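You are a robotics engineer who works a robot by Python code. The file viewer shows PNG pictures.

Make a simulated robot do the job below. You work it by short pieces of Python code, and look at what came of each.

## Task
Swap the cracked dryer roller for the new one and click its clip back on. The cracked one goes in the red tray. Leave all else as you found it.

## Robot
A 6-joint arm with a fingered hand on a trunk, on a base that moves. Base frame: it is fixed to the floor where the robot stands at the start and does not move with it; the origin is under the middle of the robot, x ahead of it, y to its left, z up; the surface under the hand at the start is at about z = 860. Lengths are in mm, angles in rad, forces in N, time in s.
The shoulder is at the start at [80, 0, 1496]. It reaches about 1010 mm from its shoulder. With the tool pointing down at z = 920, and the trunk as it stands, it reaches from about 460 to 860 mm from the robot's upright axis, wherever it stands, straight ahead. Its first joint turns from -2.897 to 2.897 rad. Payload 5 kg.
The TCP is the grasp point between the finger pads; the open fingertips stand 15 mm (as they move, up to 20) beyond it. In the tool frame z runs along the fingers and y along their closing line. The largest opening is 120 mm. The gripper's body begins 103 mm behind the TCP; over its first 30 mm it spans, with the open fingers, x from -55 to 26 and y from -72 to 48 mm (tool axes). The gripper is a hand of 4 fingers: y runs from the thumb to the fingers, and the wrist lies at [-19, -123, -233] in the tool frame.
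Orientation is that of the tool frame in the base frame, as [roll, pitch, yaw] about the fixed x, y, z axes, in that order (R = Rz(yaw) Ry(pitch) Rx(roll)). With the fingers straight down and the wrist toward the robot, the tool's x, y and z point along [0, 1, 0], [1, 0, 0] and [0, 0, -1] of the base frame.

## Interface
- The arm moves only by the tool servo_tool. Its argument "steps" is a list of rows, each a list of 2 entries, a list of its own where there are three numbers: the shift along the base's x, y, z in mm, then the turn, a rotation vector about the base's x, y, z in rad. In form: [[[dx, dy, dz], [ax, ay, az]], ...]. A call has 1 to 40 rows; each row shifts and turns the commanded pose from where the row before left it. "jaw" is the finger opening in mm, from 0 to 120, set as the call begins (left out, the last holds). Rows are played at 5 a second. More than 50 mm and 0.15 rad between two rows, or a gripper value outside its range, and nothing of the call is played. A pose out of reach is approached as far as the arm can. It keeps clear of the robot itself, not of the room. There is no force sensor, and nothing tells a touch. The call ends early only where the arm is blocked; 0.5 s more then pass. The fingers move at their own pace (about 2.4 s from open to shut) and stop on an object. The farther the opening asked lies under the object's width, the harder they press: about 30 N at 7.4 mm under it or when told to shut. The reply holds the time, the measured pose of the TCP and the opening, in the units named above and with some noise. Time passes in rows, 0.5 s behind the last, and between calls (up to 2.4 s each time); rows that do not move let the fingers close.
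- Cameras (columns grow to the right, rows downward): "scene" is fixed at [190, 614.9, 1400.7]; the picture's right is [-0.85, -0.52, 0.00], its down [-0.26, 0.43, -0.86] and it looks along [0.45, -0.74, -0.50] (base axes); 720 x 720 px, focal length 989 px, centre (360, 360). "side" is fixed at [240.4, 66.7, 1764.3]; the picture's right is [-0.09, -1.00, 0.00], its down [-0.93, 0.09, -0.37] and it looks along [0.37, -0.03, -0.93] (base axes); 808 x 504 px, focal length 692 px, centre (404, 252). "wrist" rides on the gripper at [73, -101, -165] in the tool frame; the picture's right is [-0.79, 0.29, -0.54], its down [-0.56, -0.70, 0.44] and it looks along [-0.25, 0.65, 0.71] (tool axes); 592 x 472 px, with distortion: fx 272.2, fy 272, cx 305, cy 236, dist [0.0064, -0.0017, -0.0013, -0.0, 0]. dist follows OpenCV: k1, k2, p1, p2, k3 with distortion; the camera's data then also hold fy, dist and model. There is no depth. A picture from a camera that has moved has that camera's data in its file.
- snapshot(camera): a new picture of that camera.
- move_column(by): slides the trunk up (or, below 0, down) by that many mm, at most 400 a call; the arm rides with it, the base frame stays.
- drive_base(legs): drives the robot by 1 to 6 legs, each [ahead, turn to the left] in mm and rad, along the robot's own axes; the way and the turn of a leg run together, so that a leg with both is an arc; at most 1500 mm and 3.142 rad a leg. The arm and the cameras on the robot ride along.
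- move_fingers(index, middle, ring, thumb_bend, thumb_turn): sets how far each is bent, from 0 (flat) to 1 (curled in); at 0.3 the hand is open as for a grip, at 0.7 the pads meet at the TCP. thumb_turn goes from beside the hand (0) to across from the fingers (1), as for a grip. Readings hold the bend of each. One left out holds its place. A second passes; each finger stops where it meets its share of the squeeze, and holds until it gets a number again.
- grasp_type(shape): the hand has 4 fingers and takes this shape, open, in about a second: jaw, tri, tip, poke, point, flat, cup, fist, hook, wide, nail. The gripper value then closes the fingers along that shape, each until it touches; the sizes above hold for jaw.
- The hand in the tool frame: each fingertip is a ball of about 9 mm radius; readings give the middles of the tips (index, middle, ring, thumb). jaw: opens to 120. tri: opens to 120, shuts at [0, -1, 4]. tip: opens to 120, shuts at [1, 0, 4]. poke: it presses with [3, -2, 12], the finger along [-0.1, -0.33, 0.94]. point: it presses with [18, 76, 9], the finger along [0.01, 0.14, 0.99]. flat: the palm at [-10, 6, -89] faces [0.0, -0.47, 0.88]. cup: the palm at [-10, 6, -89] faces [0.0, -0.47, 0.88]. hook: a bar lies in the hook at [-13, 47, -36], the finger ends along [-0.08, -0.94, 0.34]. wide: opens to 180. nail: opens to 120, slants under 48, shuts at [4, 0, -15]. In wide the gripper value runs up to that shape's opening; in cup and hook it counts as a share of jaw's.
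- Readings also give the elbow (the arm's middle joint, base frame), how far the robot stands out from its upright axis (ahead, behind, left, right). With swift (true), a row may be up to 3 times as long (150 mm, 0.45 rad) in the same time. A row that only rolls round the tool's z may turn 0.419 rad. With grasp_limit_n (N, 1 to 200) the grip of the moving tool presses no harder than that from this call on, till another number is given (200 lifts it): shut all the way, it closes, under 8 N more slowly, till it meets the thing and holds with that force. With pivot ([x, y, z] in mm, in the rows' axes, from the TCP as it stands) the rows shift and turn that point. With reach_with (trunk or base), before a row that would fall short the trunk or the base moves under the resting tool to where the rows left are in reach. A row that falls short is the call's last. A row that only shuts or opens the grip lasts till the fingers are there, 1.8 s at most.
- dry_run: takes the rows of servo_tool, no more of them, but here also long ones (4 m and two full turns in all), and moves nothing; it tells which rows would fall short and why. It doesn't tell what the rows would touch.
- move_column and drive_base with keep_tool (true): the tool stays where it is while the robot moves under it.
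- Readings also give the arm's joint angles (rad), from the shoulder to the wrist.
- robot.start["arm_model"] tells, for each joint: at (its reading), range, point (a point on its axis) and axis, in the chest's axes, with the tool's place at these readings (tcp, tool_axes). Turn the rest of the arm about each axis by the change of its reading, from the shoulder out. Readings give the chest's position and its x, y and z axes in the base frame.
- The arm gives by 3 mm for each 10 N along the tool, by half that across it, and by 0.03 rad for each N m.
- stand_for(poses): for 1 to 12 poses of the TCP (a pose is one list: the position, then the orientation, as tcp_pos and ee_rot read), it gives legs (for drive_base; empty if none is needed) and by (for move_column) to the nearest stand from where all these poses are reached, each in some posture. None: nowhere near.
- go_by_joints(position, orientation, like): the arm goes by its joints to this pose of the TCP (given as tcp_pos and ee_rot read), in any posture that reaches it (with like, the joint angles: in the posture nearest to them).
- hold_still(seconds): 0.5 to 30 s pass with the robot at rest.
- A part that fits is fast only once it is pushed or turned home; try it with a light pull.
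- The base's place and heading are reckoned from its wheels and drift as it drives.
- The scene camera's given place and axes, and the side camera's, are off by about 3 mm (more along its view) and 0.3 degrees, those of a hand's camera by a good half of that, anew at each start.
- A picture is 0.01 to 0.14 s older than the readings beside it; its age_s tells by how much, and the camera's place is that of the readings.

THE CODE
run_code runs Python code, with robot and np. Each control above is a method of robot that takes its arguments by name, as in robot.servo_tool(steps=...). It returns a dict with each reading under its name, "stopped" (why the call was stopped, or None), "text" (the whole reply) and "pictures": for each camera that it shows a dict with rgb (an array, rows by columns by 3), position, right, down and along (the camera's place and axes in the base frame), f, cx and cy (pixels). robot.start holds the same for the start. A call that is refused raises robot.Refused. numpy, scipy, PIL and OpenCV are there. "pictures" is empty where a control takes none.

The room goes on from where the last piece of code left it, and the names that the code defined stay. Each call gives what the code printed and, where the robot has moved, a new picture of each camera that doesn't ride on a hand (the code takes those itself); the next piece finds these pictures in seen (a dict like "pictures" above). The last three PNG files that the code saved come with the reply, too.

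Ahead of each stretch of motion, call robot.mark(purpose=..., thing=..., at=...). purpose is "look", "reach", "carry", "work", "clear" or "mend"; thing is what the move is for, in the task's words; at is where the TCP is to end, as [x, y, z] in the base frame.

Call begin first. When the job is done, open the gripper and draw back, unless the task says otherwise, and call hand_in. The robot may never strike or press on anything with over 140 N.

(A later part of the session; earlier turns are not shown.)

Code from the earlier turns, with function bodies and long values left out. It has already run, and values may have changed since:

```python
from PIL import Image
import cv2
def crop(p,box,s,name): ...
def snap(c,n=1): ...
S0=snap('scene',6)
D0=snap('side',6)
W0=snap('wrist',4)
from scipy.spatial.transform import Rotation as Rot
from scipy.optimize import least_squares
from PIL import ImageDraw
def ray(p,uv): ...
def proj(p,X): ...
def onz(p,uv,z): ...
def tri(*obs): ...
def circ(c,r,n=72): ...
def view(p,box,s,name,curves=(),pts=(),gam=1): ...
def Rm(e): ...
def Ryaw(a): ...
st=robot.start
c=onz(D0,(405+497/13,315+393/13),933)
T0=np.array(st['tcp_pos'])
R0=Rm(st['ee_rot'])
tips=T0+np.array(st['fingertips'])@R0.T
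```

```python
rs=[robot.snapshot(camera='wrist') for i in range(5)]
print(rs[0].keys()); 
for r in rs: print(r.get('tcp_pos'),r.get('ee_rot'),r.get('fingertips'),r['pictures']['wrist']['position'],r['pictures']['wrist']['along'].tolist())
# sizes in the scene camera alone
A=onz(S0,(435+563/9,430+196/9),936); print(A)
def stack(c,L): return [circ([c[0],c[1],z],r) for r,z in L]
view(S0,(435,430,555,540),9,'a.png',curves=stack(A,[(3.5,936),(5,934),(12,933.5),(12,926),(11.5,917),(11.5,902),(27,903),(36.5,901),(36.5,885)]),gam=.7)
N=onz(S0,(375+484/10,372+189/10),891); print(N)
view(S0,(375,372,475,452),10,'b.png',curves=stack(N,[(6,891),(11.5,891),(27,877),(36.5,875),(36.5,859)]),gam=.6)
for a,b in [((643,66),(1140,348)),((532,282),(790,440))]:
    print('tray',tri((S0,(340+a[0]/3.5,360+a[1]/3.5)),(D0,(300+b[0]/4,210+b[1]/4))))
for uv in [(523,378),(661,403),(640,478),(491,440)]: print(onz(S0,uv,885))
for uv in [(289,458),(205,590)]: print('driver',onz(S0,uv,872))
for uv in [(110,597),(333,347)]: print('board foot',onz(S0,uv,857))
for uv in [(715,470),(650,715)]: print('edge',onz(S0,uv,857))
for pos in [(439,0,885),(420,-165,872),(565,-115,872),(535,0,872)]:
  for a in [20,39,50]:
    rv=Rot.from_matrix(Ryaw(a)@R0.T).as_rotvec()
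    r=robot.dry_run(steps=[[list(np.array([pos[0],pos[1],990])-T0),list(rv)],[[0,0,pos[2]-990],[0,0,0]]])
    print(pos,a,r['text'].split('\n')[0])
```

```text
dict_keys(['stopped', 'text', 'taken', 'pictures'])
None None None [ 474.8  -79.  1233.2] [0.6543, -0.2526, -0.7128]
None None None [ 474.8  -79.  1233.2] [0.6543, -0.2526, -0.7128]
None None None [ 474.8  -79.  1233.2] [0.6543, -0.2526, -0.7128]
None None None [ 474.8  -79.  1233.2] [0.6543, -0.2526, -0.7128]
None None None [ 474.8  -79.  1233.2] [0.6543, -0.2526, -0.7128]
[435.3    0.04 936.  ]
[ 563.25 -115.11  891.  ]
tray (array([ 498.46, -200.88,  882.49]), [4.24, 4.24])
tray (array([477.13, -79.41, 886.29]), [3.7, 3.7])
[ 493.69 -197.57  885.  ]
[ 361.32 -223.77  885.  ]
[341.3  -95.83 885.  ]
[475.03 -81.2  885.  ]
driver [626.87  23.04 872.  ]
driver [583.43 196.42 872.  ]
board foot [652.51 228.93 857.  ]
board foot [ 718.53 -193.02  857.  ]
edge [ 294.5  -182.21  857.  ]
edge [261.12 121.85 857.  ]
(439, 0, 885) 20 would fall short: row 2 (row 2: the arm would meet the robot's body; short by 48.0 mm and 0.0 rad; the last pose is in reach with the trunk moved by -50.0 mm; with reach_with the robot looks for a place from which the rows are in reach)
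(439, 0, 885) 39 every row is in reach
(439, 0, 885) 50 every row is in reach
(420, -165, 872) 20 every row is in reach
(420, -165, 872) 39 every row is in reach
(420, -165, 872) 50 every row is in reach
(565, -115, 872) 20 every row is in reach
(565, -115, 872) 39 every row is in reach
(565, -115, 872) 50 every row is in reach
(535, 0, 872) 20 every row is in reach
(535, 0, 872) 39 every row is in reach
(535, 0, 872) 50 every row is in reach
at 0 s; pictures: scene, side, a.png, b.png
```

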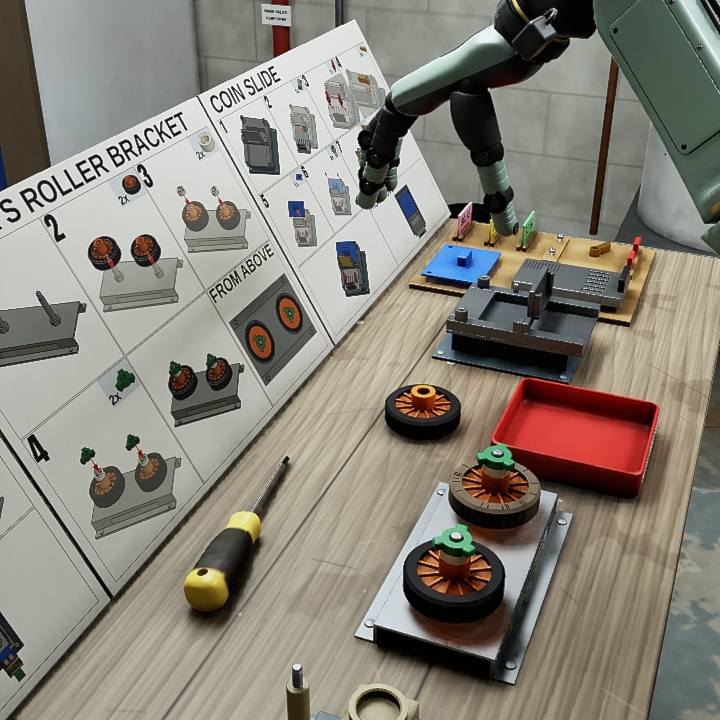

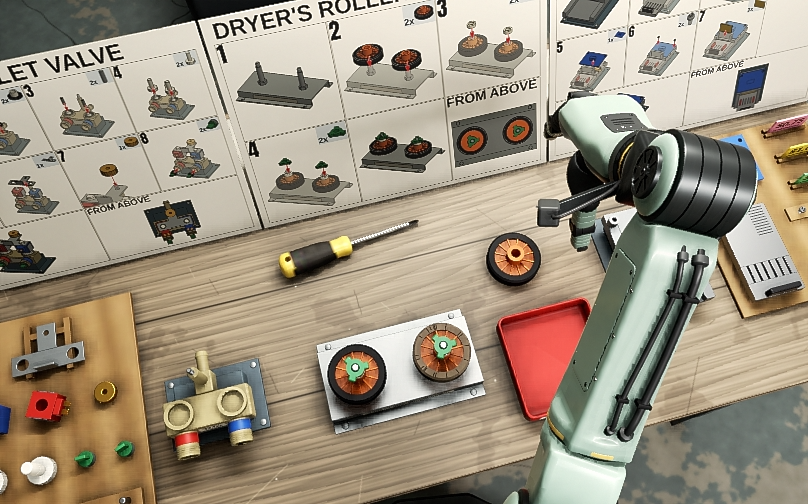

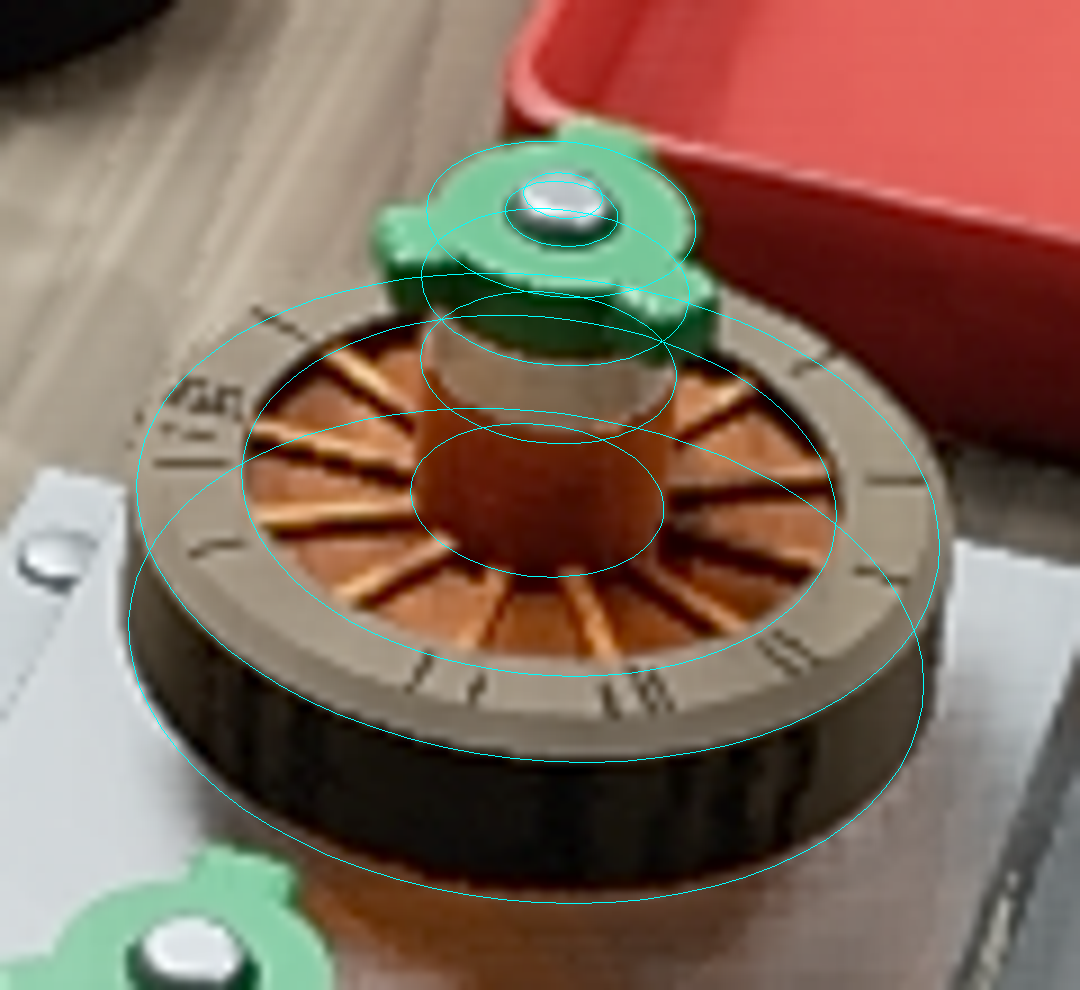

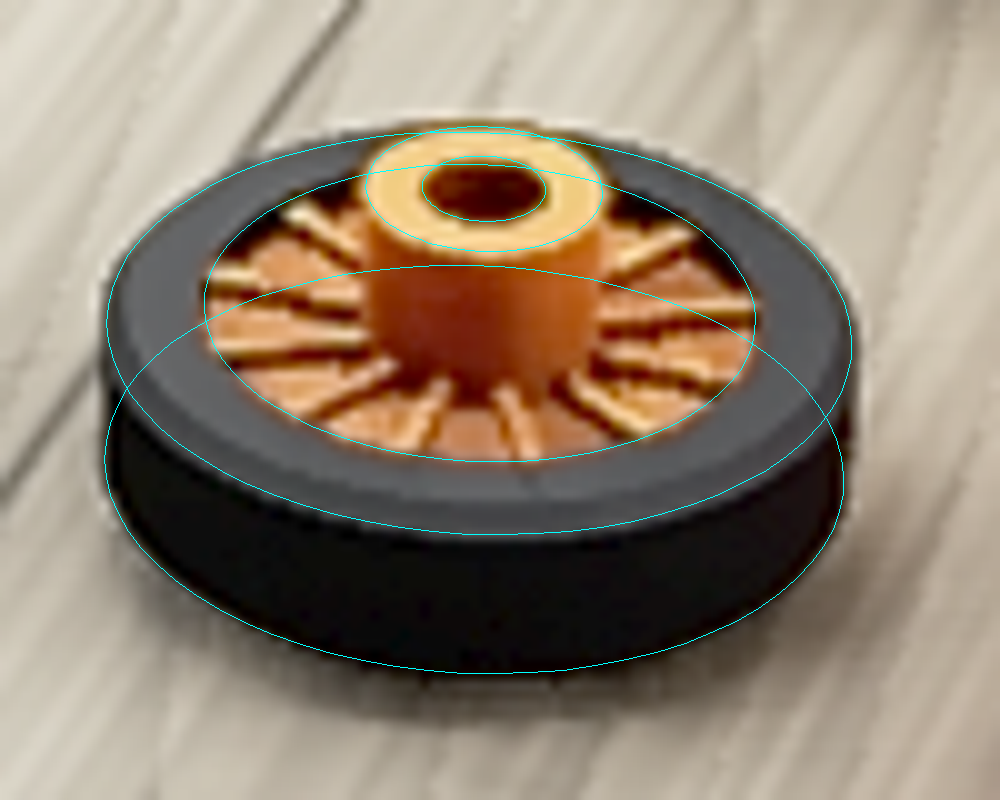

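```python
CP=np.array([576.6,-151.2,1068.1]); CR=Ryaw(0)
LOG=[]
def rep(r):
    global last
    last=r; LOG.append({k:v for k,v in r.items() if k!='pictures'})
    print('t',r['time'],'tcp',r['tcp_pos'],'rot',r['ee_rot'],'w',r['width'],'stopped',r['stopped'],'| cmd',CP)
    print('  tips',r['fingertips'],'bend',r['bend']); print('  q',r['joint angles'],'chest',r['chest position'])
    if 'short' in r['text'] or 'block' in r['text']: print(r['text'])
def plan(wps,R=None,v=30,rnd=25,n=None,turn=(0,1)):
    # flowing path through waypoints with rounded corners; v = top mm per row
    pts=[CP]+[np.array(w,float) for w in wps]; path=[pts[0]]
    for i in range(1,len(pts)-1):
        a,b,c=pts[i-1],pts[i],pts[i+1]
        d=min(rnd,np.linalg.norm(b-a)*.5,np.linalg.norm(c-b)*.5)
        p0=b+(a-b)/np.linalg.norm(a-b)*d; p2=b+(c-b)/np.linalg.norm(c-b)*d
        for t in np.linspace(0,1,12): path.append((1-t)**2*p0+2*t*(1-t)*b+t*t*p2)
    path.append(pts[-1]); path=np.array(path)
    s=np.r_[0,np.cumsum(np.linalg.norm(np.diff(path,axis=0),axis=1))]
    rv=np.zeros(3) if R is None else Rot.from_matrix(R@CR.T).as_rotvec()
    if n is None: n=int(max(1,np.ceil(1.5*s[-1]/v),np.ceil(1.5*np.linalg.norm(rv)/0.11/(turn[1]-turn[0]))))
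    t=np.linspace(0,1,n+1); u=3*t*t-2*t**3
    P=np.c_[[np.interp(u*s[-1],s,path[:,k]) for k in range(3)]].T
    tt=np.clip((t-turn[0])/(turn[1]-turn[0]),0,1); w=3*tt*tt-2*tt**3
    return [[(P[i+1]-P[i]).tolist(),(rv*(w[i+1]-w[i])).tolist()] for i in range(n)]
def play(rows,**kw):
    global CP,CR
    r=robot.servo_tool(steps=rows,**kw)
    for d,a in rows: CP=CP+np.array(d); CR=Rot.from_rotvec(a).as_matrix()@CR
    rep(r); return r
def go(wps,R=None,v=30,rnd=25,n=None,turn=(0,1),**kw): return play(plan(wps,R,v,rnd,n,turn),**kw)
Z=[[0,0,0],[0,0,0]]
OBS={}
def look(name,side=False):
    o={'W':snap('wrist',4),'S':snap('scene',4),'r':LOG[-1],'CP':CP.copy(),'CR':CR.copy()}
    if side: o['D']=snap('side',4)
    OBS[name]=o; return o
robot.mark(purpose='reach',thing='clip of the cracked roller',at=[437,0,938])
rep(robot.grasp_type(shape='tri'))
RG=Ryaw(39)
go([[437,0,1030],[437,0,985]],RG,v=35,jaw=50)
o=look('c1',True)
view(o['W'],(0,0,592,472),2,'a.png')
view(o['S'],(400,300,620,540),4.5,'b.png',gam=.8)
```

```text
t 0.9 tcp [576.6, -151.2, 1068.2] rot [3.14, 0.0, 1.572] w 118.5 stopped None | cmd [ 576.6 -151.2 1068.1]
  tips [[11.0, 67.9, 3.2], [-11.3, 68.9, 5.0], [-33.3, -8.2, -63.6], [-0.6, -70.4, 2.5]] bend [0.31, 0.3, 0.94, 0.3, 0.97]
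  q [0.429, 0.223, 0.0, 2.061, 0.253, -1.679, -0.321] chest [0.1, -0.2, 1496.4]
t 3.6 tcp [436.2, -0.0, 984.3] rot [-3.139, -0.001, 2.247] w 50.7 stopped None | cmd [437.  -0. 985.]
  tips [[11.0, 34.8, 4.8], [-11.3, 33.7, 4.9], [-32.9, -8.1, -65.3], [-0.2, -35.3, 3.2]] bend [0.54, 0.53, 0.95, 0.53, 1.0]
  q [0.323, -0.164, 0.0, 2.238, 0.532, -1.672, -0.833] chest [-0.0, -0.1, 1496.4]
at 4 s; pictures: scene, side, a.png, b.png
```

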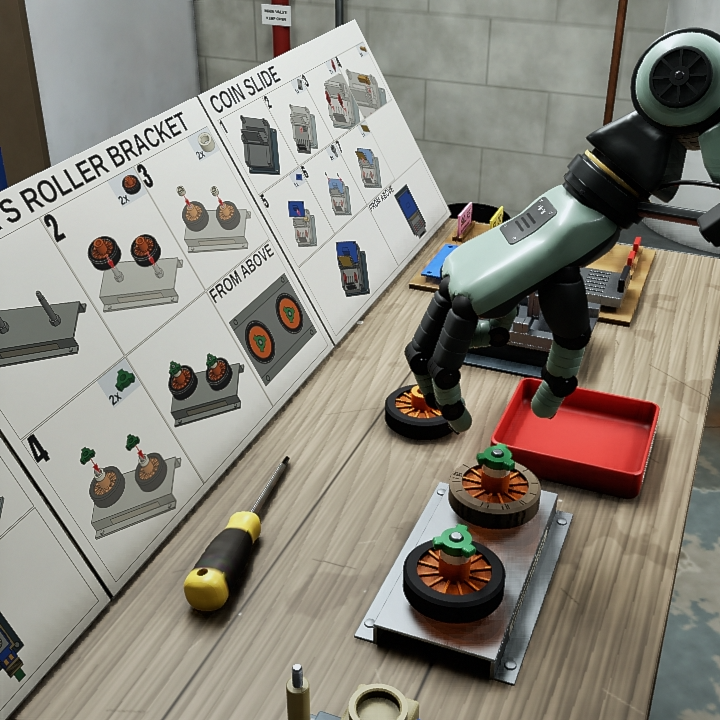

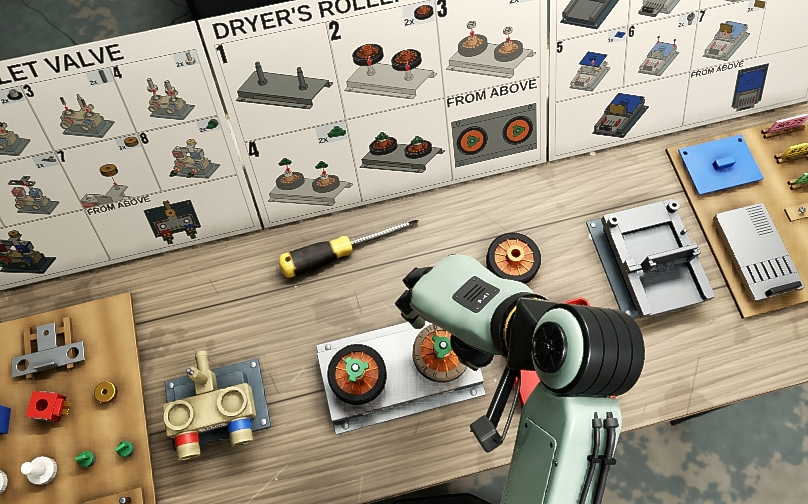

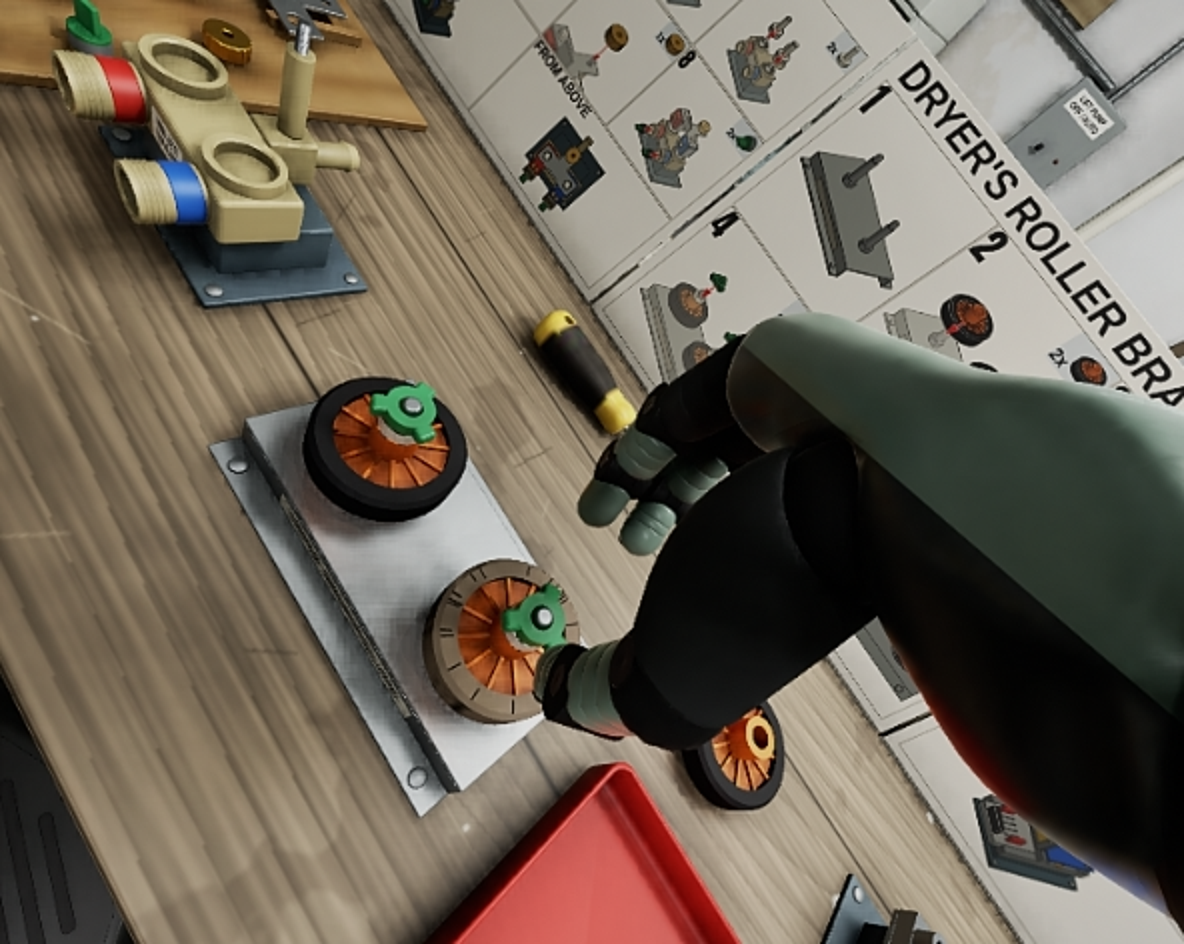

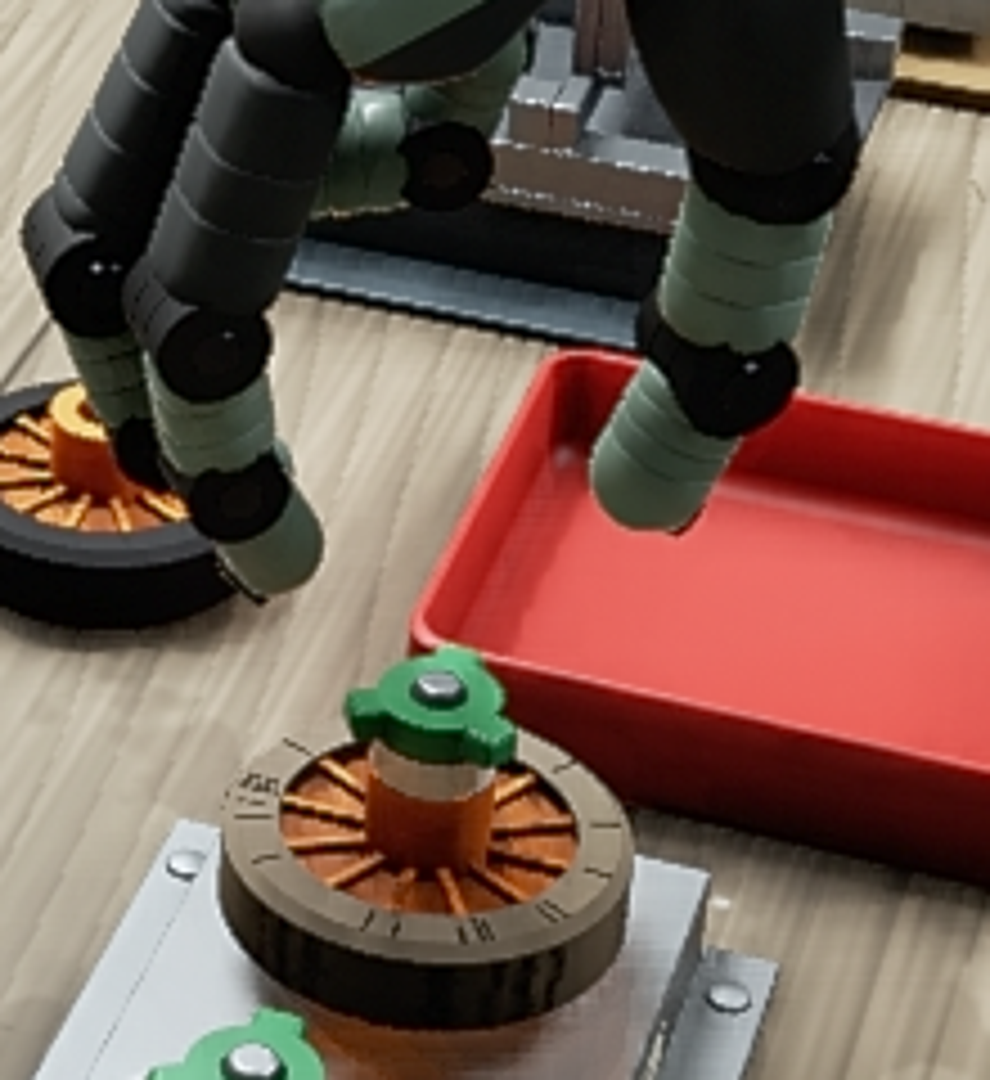

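```python
OBS['c0']={'W':W0,'S':S0,'D':D0,'r':{k:v for k,v in robot.start.items() if k!='pictures'}}
def toolpose(o):
    r=o['r']; return np.array(r['tcp_pos']),Rm(r['ee_rot'])
def tipsw(o):
    T,R=toolpose(o); return T+np.array(o['r']['fingertips'])@R.T
def mont(items,name,h=12,s=12,cols=4,gam=.8):
    n=len(items); W=2*h*s; rows=(n+cols-1)//cols
    M=Image.new('RGB',(cols*W,rows*W))
    for i,(lab,p,uv) in enumerate(items):
        u,v=int(round(uv[0])),int(round(uv[1]))
        im=view(p,(u-h,v-h,u+h,v+h),s,None,gam=gam); d=ImageDraw.Draw(im)
        q=(np.array(uv)-[u-h,v-h])*s
        d.line([q[0]-8,q[1],q[0]+8,q[1]],fill=(255,0,255)); d.line([q[0],q[1]-8,q[0],q[1]+8],fill=(255,0,255))
        d.rectangle([0,0,W,12],fill=(0,0,0)); d.text((2,0),f"{lab} {uv[0]:.1f},{uv[1]:.1f}",fill=(255,255,0))
        M.paste(im,((i%cols)*W,(i//cols)*W))
    M.save(name)
W1=OBS['c1']['W'];S1=OBS['c1']['S'];D1=OBS['c1']['D']
for k in 'c0','c1':
    T,R=toolpose(OBS[k]); w=OBS[k]['W']; print((w['position']-T)@R,w['right']@R,w['along']@R)
print(S1['position'],D1['position'],D1['along'])
PT={'ax':{'S':(497.55,451.8),'D':(443.25,344.75),'c1':(272,308)},
'ax2':{'S':(456.3,535.7),'D':(355,367),'c1':(207,203)},
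'hub':{'S':(423.4,390.9),'D':(515.75,253.25),'c0':(189.2,332.1),'c1':(380,368.5)},
'r1':{'S':(440.9,491.4),'D':(450.75,315.75),'c0':(49.5,360)},
'r2':{'S':(562,521.1),'D':(473.5,391.75),'c1':(208.5,388.5)},
'r3':{'S':(510.3,664.6),'D':(345.25,425.5),'c1':(119,232.5)},
'r4':{'S':(369.4,622.3),'D':(328,346.75)}}
def pic(c): return S0 if c=='S' else D0 if c=='D' else OBS[c]['W']
it=[(f'{k} {c}',pic(c),uv) for k,v in PT.items() for c,uv in v.items()]
mont(it[:10],'a.png',h=12,s=12); mont(it[10:],'b.png',h=12,s=12)
it=[]
for k in 'c0','c1':
    for c in 'S','W':
        for j in (0,1,3): it.append((f'{k}{c}{j}',OBS[k][c],proj(OBS[k][c],tipsw(OBS[k])[j])[0]))
mont(it,'c.png',h=20,s=9,cols=3,gam=.6)
```

```text
[  72.32 -101.45 -165.26] [-0.79  0.29 -0.54] [-0.25  0.65  0.71]
[  73.59 -101.52 -165.36] [-0.79  0.29 -0.54] [-0.25  0.65  0.71]
[ 190.   614.9 1400.7] [ 240.4   66.7 1764.3] [ 0.37 -0.03 -0.93]
at 4 s; pictures: a.png, b.png, c.png
```

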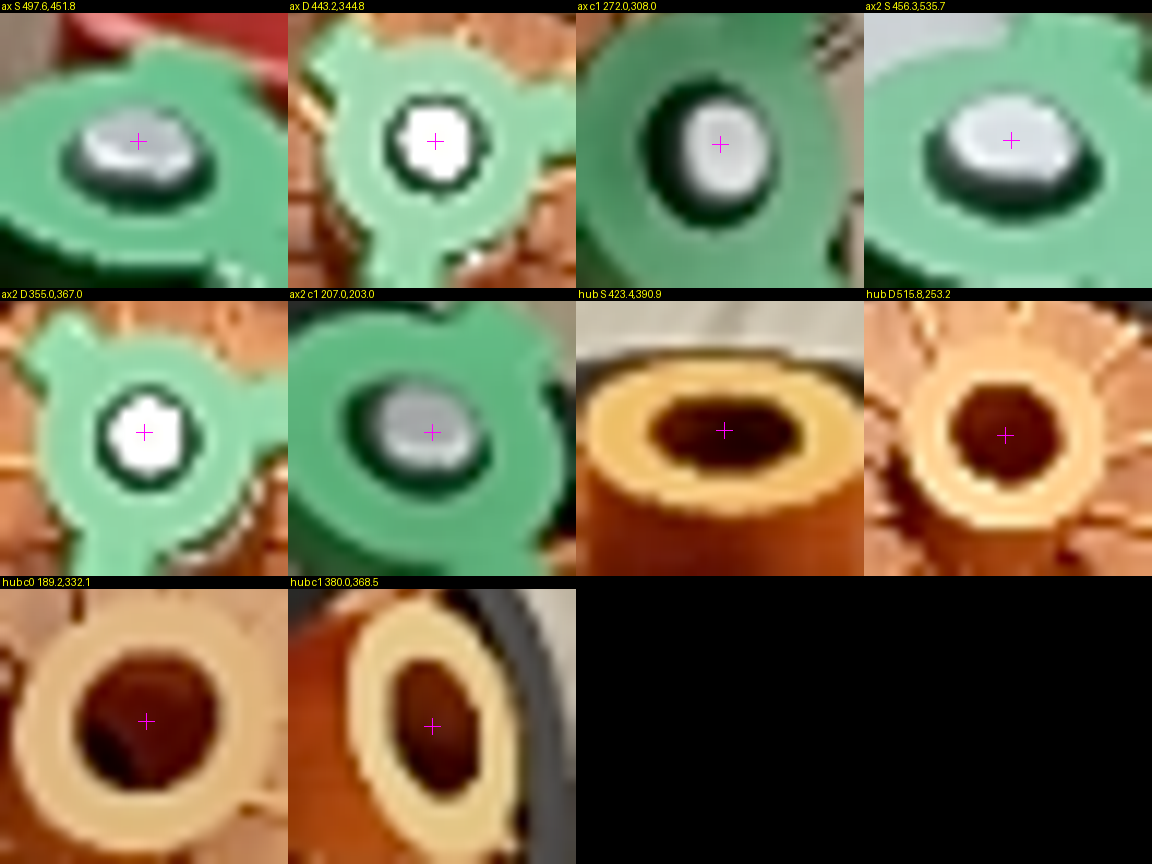

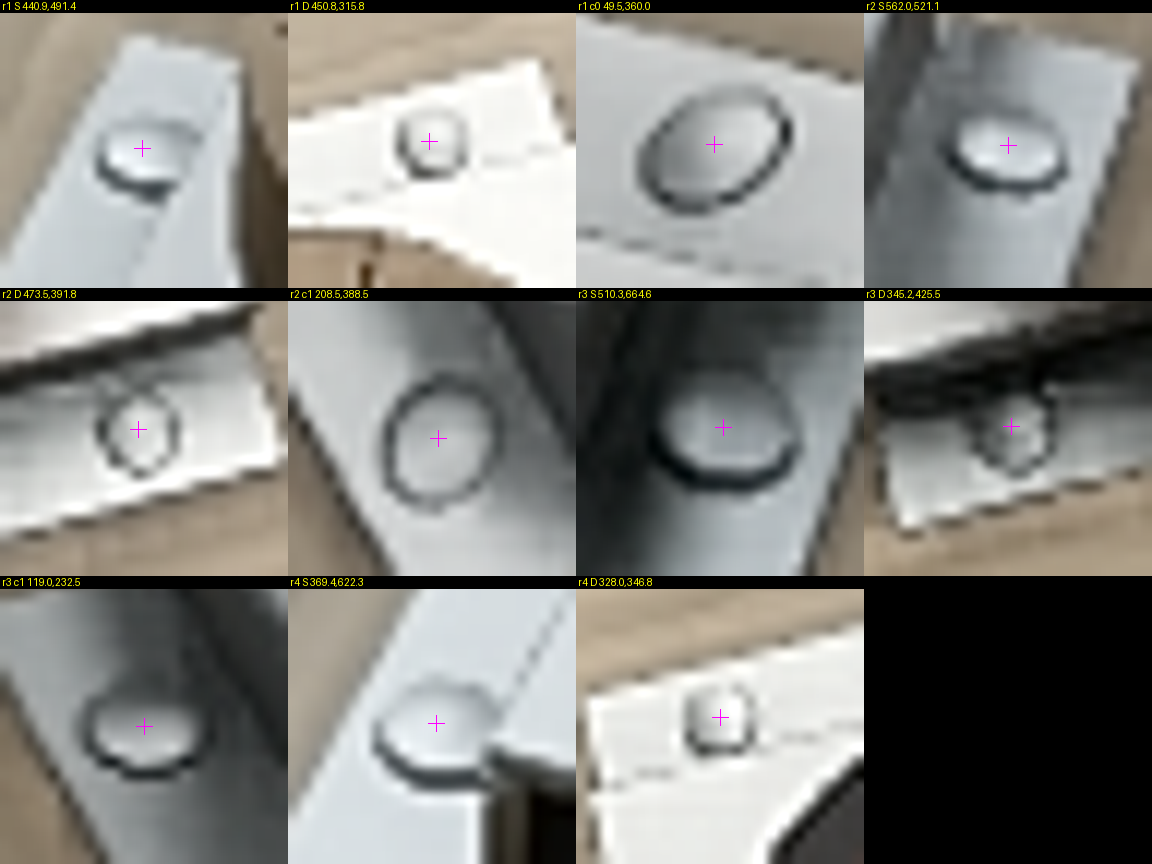

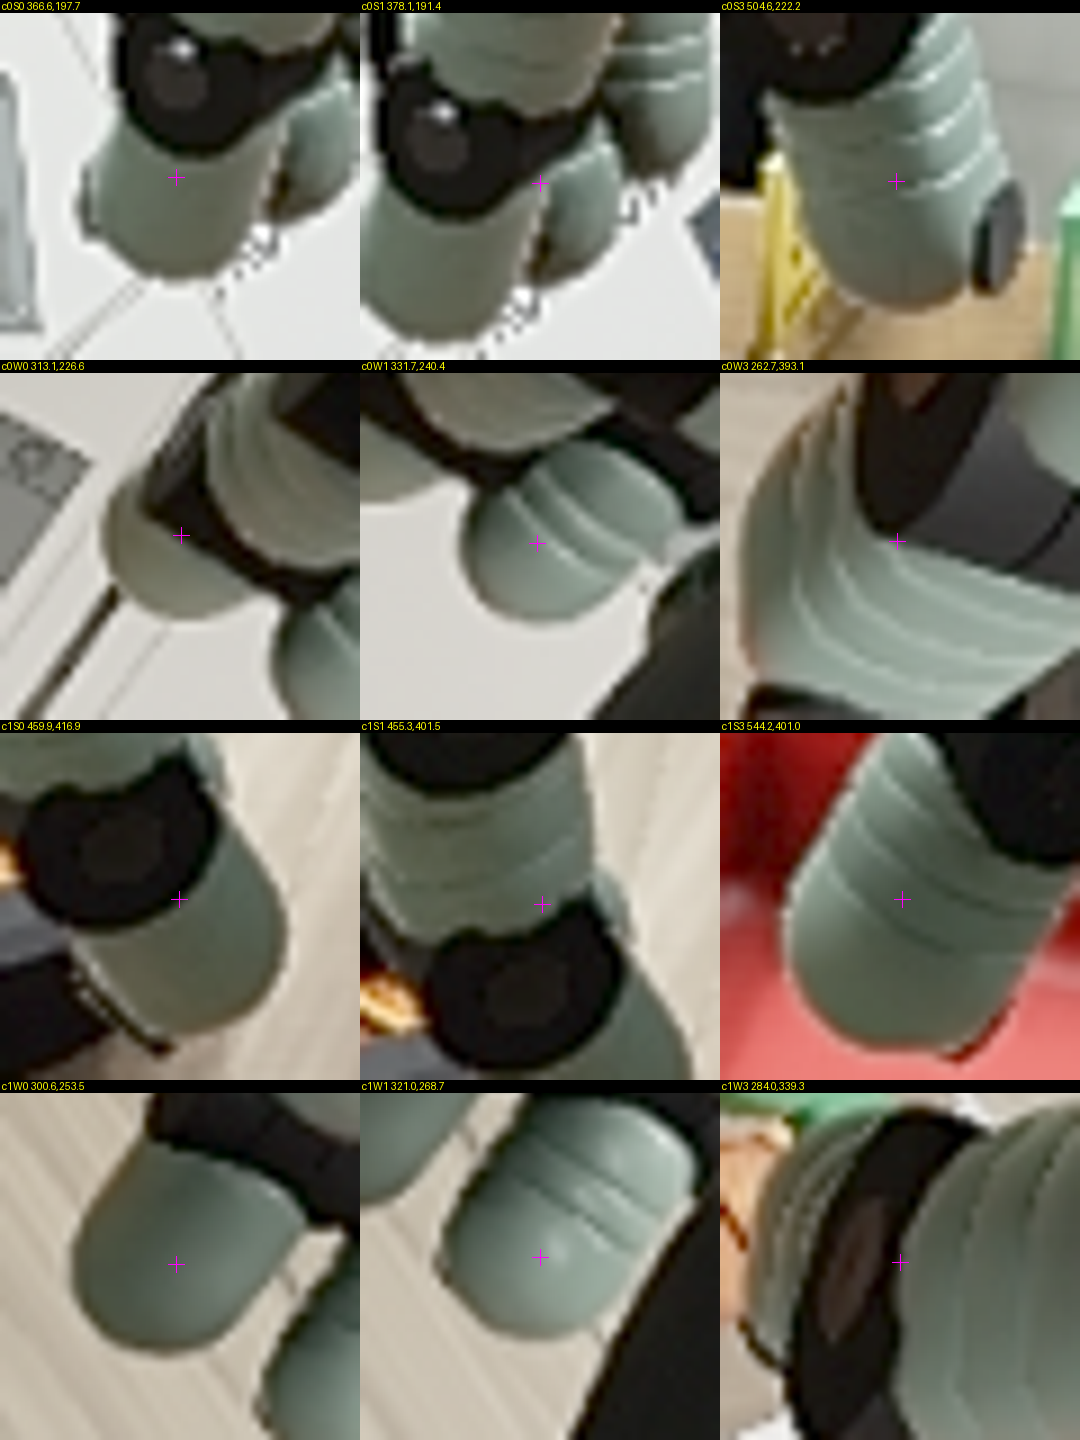

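```python
PT={'ax':{'S':(497.55,451.9),'D':(443.3,344.8),'c1':(272.5,308.3)},
'ax2':{'S':(456.4,535.5),'D':(355.3,367.1),'c1':(206.6,202.4)},
'hub':{'S':(423.5,391.1),'D':(515.85,253.15),'c0':(189.3,332.1),'c1':(380.3,368.7)},
'r1':{'S':(441.6,492.0),'D':(451.0,316.0),'c0':(49.6,360.5)},
'r2':{'S':(562,521.6),'D':(473.5,392.0),'c1':(208.7,388.8)},
'r3':{'S':(510.4,664.6),'D':(345.5,426.0),'c1':(119.1,232.7)},
'r4':{'S':(369.9,623.2),'D':(328,347.1)}}
TIPO=[('c0','S',0,(367.0,199.8)),('c0','S',3,(505.9,225.8)),('c1','S',0,(460.5,420.5)),('c1','S',3,(544.0,405.0)),
('c0','W',0,(314.1,226.3)),('c0','W',1,(332.8,239.9)),('c1','W',0,(299.9,252.8)),('c1','W',1,(321.0,267.3))]
def camR(p): 
    M=np.c_[p['right'],p['down'],p['along']]; u,_,vt=np.linalg.svd(M); return u@vt
def mount():
    ps=[];Rs=[]
    for o in OBS.values():
        T,R=toolpose(o); ps.append((o['W']['position']-T)@R); Rs.append(R.T@camR(o['W']))
    return np.mean(ps,0),Rot.from_matrix(Rs).mean().as_matrix()
def tool(o):
    R=camR(o['W'])@MR.T; return o['W']['position']-R@MP,R
def adj(p,e):
    q=dict(p); R=camR(p); R2=R@Rot.from_rotvec(e[3:6]).as_matrix()
    q['position']=p['position']+R@e[:3]; q['right'],q['down'],q['along']=R2.T; return q
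def BA():
    global MP,MR,E,X
    MP,MR=mount(); names=list(PT)
    X0=np.array([tri(*[(pic(c),uv) for c,uv in PT[k].items()])[0] for k in names])
    def res(x,show=False):
        e={'S':x[:6],'D':x[6:12],'W':x[12:18]}; Xs=x[18:].reshape(-1,3); r=[]
        for k,Xk in zip(names,Xs):
            for c,uv in PT[k].items():
                d=proj(adj(pic(c),e[c if c in 'SD' else 'W']),Xk)[0]-uv; r+=list(d/.35)
                if show: print(k,c,d)
        for k,c,j,uv in TIPO:
            T,R=tool(OBS[k]); d=proj(adj(OBS[k][c],e[c]),T+R@OBS[k]['r']['fingertips'][j])[0]-uv; r+=list(d/.9)
            if show: print('tip',k,c,j,d)
        sg=np.array([3,3,5,.005,.005,.005]); r+=list(e['S']/sg)+list(e['D']/sg)+list(e['W']/sg/.55)
        z=Xs[[names.index(k) for k in ('r1','r2','r3','r4')],2]; r+=list((z-z.mean())/.3)
        r.append((Xs[names.index('ax'),2]-Xs[names.index('ax2'),2])/.2)
        return np.array(r)
    s=least_squares(res,np.r_[np.zeros(18),X0.ravel()],x_scale=np.r_[[1,1,1,.002,.002,.002]*3,np.ones(X0.size)])
    E={'S':s.x[:6],'D':s.x[6:12],'W':s.x[12:18]}; X=dict(zip(names,s.x[18:].reshape(-1,3)))
    C=np.sqrt(np.diag(np.linalg.inv(s.jac.T@s.jac)))
    print('cost',s.cost,len(s.fun)-len(s.x)); 
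    for k in E: print(k,E[k][:3],E[k][3:]*1000)
    for i,k in enumerate(names): print(k,X[k],C[18+3*i:21+3*i])
    return lambda: res(s.x,True)
sh=BA(); sh();
def cam(o,c): return adj(o[c],E[c])
print(tool(OBS['c1']))
```

```text
cost 7.399447432755143 42
S [-0.26 -0.82  1.69] [ 1.71  0.6  -3.33]
D [-0.16  2.   -6.99] [-3.76  0.34  0.58]
W [0.09 0.82 1.94] [ 1.17 -0.33 -2.  ]
ax [435.11   0.52 939.41] [0.44 0.39 0.55]
ax2 [417.25 109.61 939.37] [0.52 0.47 0.55]
hub [ 563.21 -115.8   893.53] [0.56 0.47 0.73]
r1 [492.6  -20.82 861.87] [0.56 0.48 0.69]
r2 [387.02 -38.02 861.95] [0.47 0.42 0.73]
r3 [359.44 130.78 861.95] [0.58 0.56 0.72]
r4 [465.01 148.34 861.82] [0.75 0.63 0.73]
ax S [0.01 0.12]
ax D [-0.09 -0.08]
ax c1 [0.04 0.11]
ax2 S [-0.04 -0.11]
ax2 D [-0.03  0.16]
ax2 c1 [ 0.02 -0.04]
hub S [0.05 0.05]
hub D [0.   0.04]
hub c0 [0.16 0.15]
hub c1 [ 0.05 -0.25]
r1 S [0.15 0.03]
r1 D [ 0.03 -0.19]
r1 c0 [-0.05 -0.07]
r2 S [-0.17  0.03]
r2 D [0.08 0.3 ]
r2 c1 [0.08 0.03]
r3 S [-0.09  0.07]
r3 D [0.24 0.01]
r3 c1 [-0.06 -0.05]
r4 S [ 0.17 -0.04]
r4 D [-0.23 -0.23]
tip c0 S 0 [ 0.02 -0.06]
tip c0 S 3 [-0.77 -1.02]
tip c1 S 0 [-0.41  0.14]
tip c1 S 3 [ 0.65 -0.12]
tip c0 W 0 [-0.25 -0.13]
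tip c0 W 1 [-0.33  0.25]
tip c1 W 0 [-0.06 -0.13]
tip c1 W 1 [-0.6   0.81]
(array([435.67,   0.42, 984.27]), array([[-0.63,  0.78, -0.  ],
       [ 0.78,  0.63, -0.  ],
       [ 0.  , -0.  , -1.  ]]))
at 4 s; pictures: none, as the robot has not moved
```

```python
AX=X['ax'].copy()
def clipc(c,z,a0,r=12,L=16.5,w=3.6):
    pts=[]
    for k in range(3):
        a=np.radians(a0+120*k); u=np.array([np.cos(a),np.sin(a)]); v=np.array([-u[1],u[0]]); b=np.sqrt(r*r-w*w)
        pts+=[b*u-w*v,L*u-w*v,L*u+w*v,b*u+w*v]
        for t in np.linspace(a+np.arcsin(w/r),a+2*np.pi/3-np.arcsin(w/r),15): pts.append(r*np.array([np.cos(t),np.sin(t)]))
    pts.append(pts[0]); pts=np.array(pts)+c[:2]; return np.c_[pts,np.full(len(pts),z)]
def zoom(p,Xc,h,s,name=None,**kw):
    u,v=np.round(proj(p,Xc)[0]).astype(int); return view(p,(u-h,v-h,u+h,v+h),s,name,**kw)
def side(ims,name):
    M=Image.new('RGB',(sum(i.width for i in ims),max(i.height for i in ims))); x=0
    for i in ims: M.paste(i,(x,0)); x+=i.width
    M.save(name)
o=OBS['c1']
cv=[clipc(AX,937.2,39),clipc(AX,930.2,39)]+stack(AX,[(5.2,937.2),(11.7,922),(27,908),(37.5,905.5),(37.5,890)])
side([zoom(cam(o,'S'),AX-[0,0,10],30,11,curves=cv,gam=.7),zoom(cam(o,'W'),AX-[0,0,5],30,11,curves=cv,gam=.7)],'a.png')
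A2=X['ax2']
cv=[clipc(A2,937.2,39),clipc(A2,930.2,39)]+stack(A2,[(5.2,937.2),(11.7,922),(27,908),(37.5,905.5),(37.5,890)])
side([zoom(cam(o,'S'),A2-[0,0,10],30,11,gam=.7),zoom(cam(o,'W'),A2-[0,0,5],30,11,gam=.7)],'b.png')
side([zoom(cam(o,'W'),[700,190,1000],40,12,gam=.8)],'c.png')
view(o['W'],(390,65,465,150),12,'c.png')
```

```text
at 4 s; pictures: a.png, b.png, c.png
```

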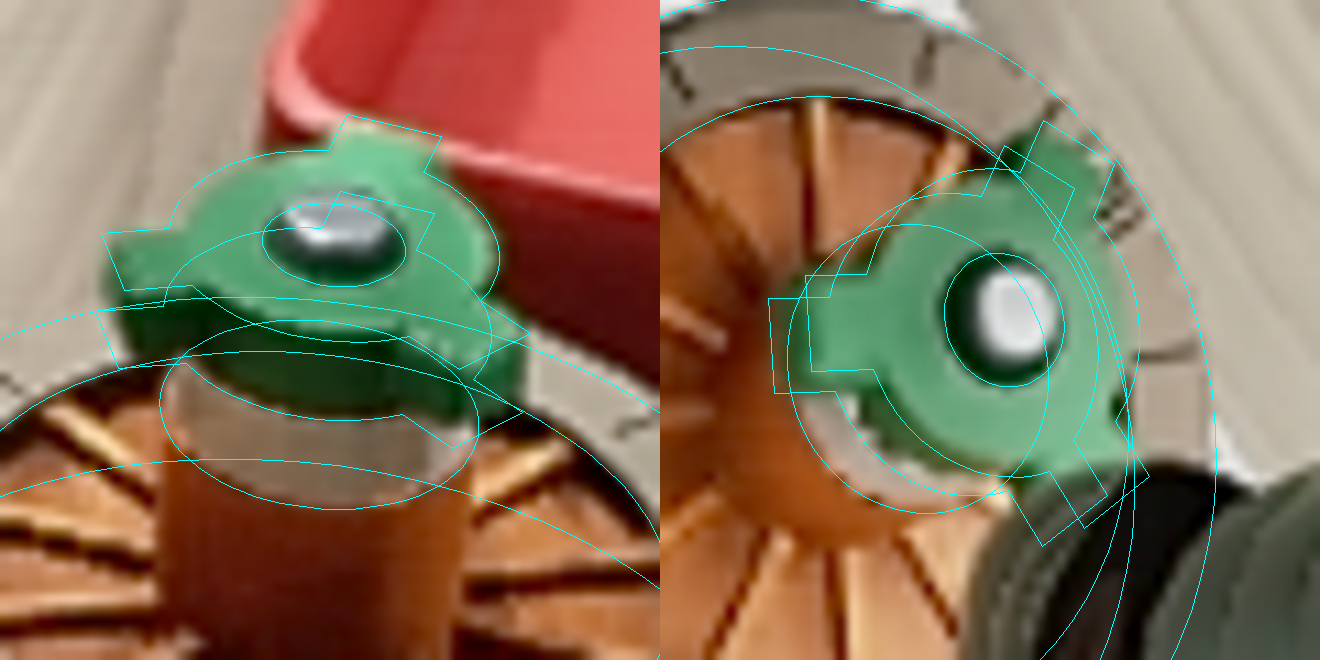

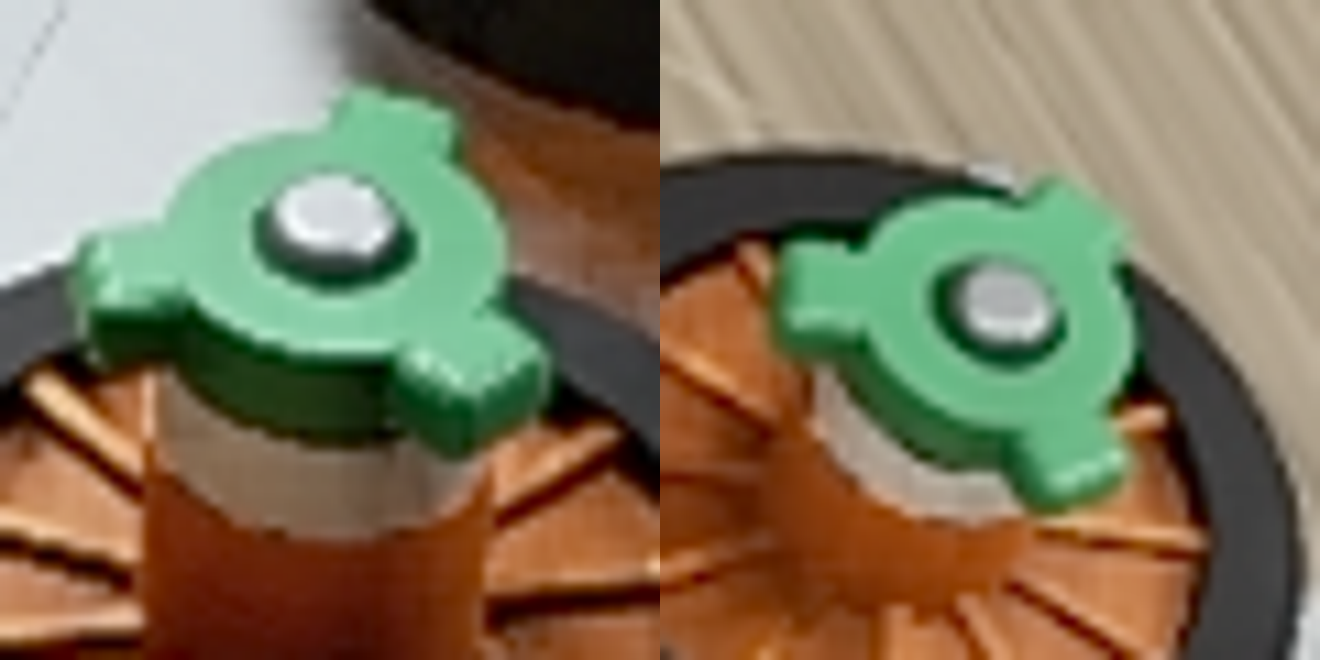

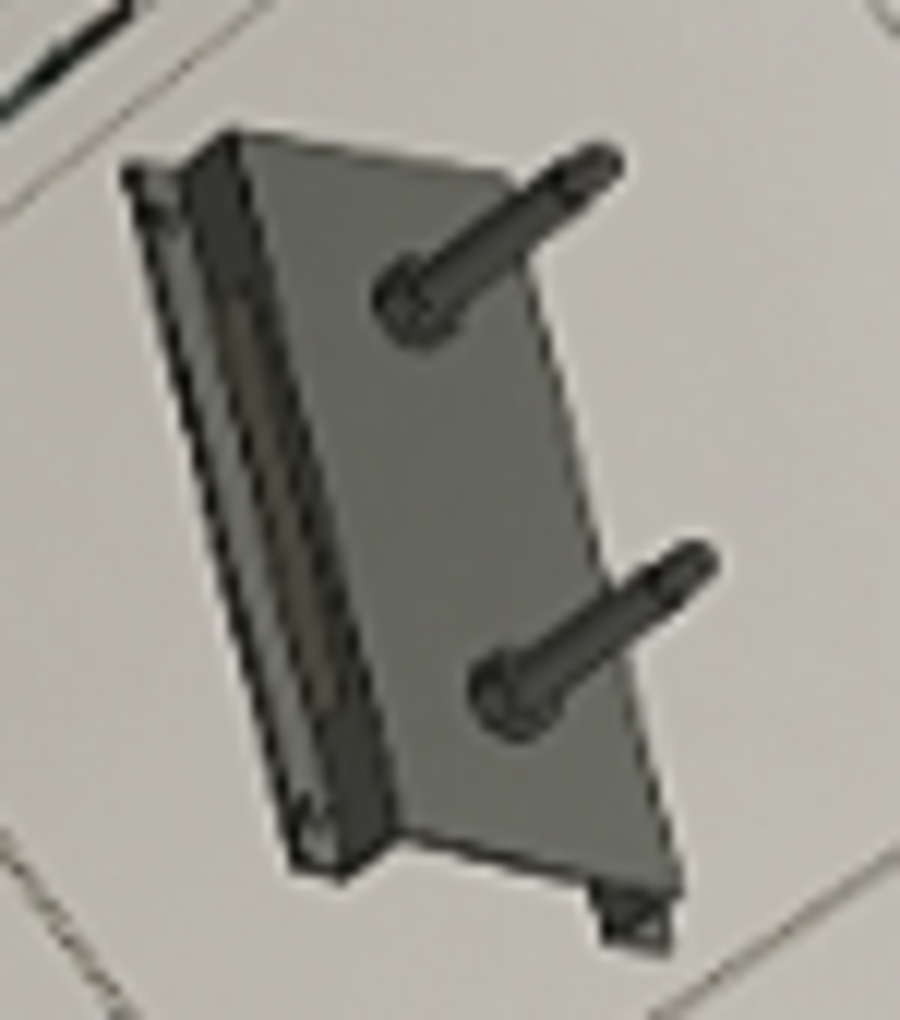

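```python
go([[436.0,0.4,939.5]],v=14)
o=look('c2'); T,R=tool(o); print(T,R[:,2]*1000)
def both(o,Xc,name='a.png',hs=45,hw=45,s=7,gam=.7,**kw):
    side([zoom(cam(o,'S'),Xc,hs,int(round(s*45/hs)),gam=gam,**kw),zoom(cam(o,'W'),Xc,hw,int(round(s*45/hw)),gam=gam,**kw)],name)
def tw(o):
    T,R=tool(o); return T+np.array(o['r']['fingertips'])@R.T
print(tw(o))
both(o,AX-[0,0,5],curves=[clipc(AX,937.7,39,r=11.5)],pts=tw(o)[[0,1,3]])
```

```text
t 4.9 tcp [436.1, 1.0, 938.6] rot [-3.138, -0.003, 2.247] w 50.7 stopped None | cmd [436.    0.4 939.5]
  tips [[11.0, 34.8, 4.8], [-11.3, 33.7, 4.9], [-32.9, -8.1, -65.3], [-0.2, -35.3, 3.2]] bend [0.54, 0.53, 0.95, 0.53, 1.0]
  q [0.323, -0.204, 0.0, 2.133, 0.529, -1.548, -0.906] chest [0.2, -0.2, 1496.4]
[435.43   1.73 938.83] [   -2.93     0.67 -1000.  ]
[[ 455.67   32.1   933.99]
 [ 468.77   14.02  933.84]
 [ 449.89  -29.04 1004.06]
 [ 408.01  -20.52  935.69]]
at 5 s; pictures: scene, side, a.png
```

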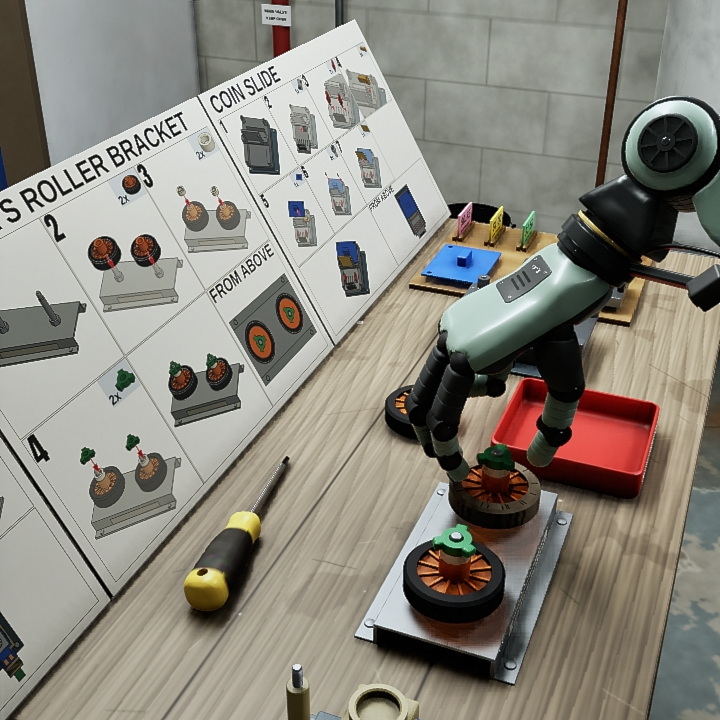

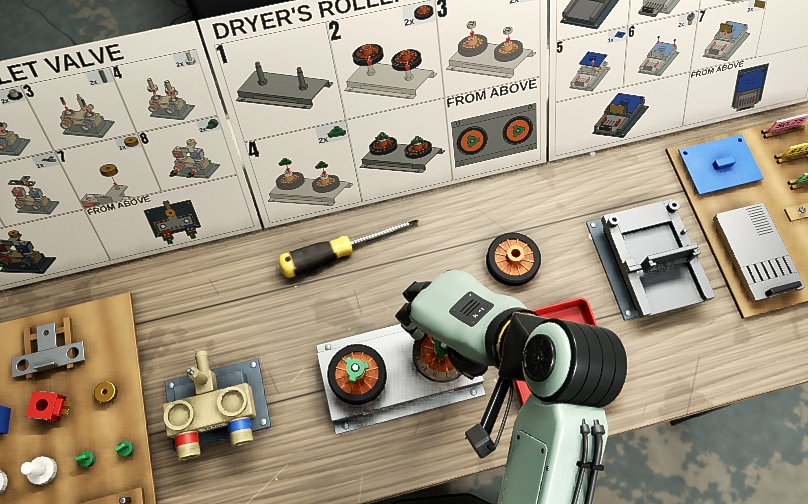

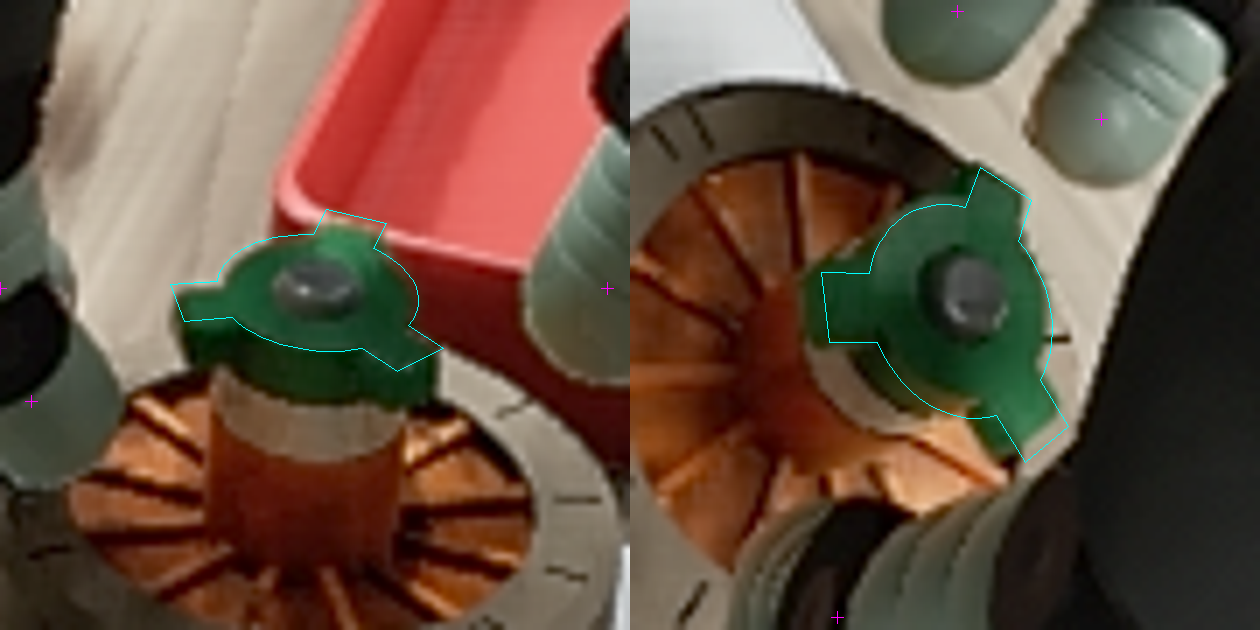

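```python
play([[[-0.3,-0.5,0.2],[0,0,0]],Z,Z,Z,Z],jaw=0,grasp_limit_n=30)
o=look('c3'); T,R=tool(o); print(T,R[:,2]*1000); print(tw(o))
both(o,AX-[0,0,5],pts=tw(o)[[0,1,3]])
```

```text
t 7.8 tcp [436.1, -3.5, 938.5] rot [-3.139, 0.002, 2.253] w 13.8 stopped None | cmd [435.7  -0.1 939.7]
  tips [[10.9, 16.5, 2.7], [-10.9, 9.1, 3.2], [-32.6, -7.2, -76.5], [2.7, -13.6, 2.0]] bend [0.66, 0.7, 1.0, 0.65, 1.0]
  q [0.333, -0.201, 0.0, 2.131, 0.534, -1.553, -0.923] chest [0.5, -2.4, 1496.2]
[435.93  -3.48 938.72] [    0.38    -2.15 -1000.  ]
[[ 441.85   15.38  935.98]
 [ 449.87   -6.2   935.53]
 [ 450.89  -33.14 1015.29]
 [ 423.68   -9.97  936.73]]
at 8 s; pictures: scene, side, a.png
```

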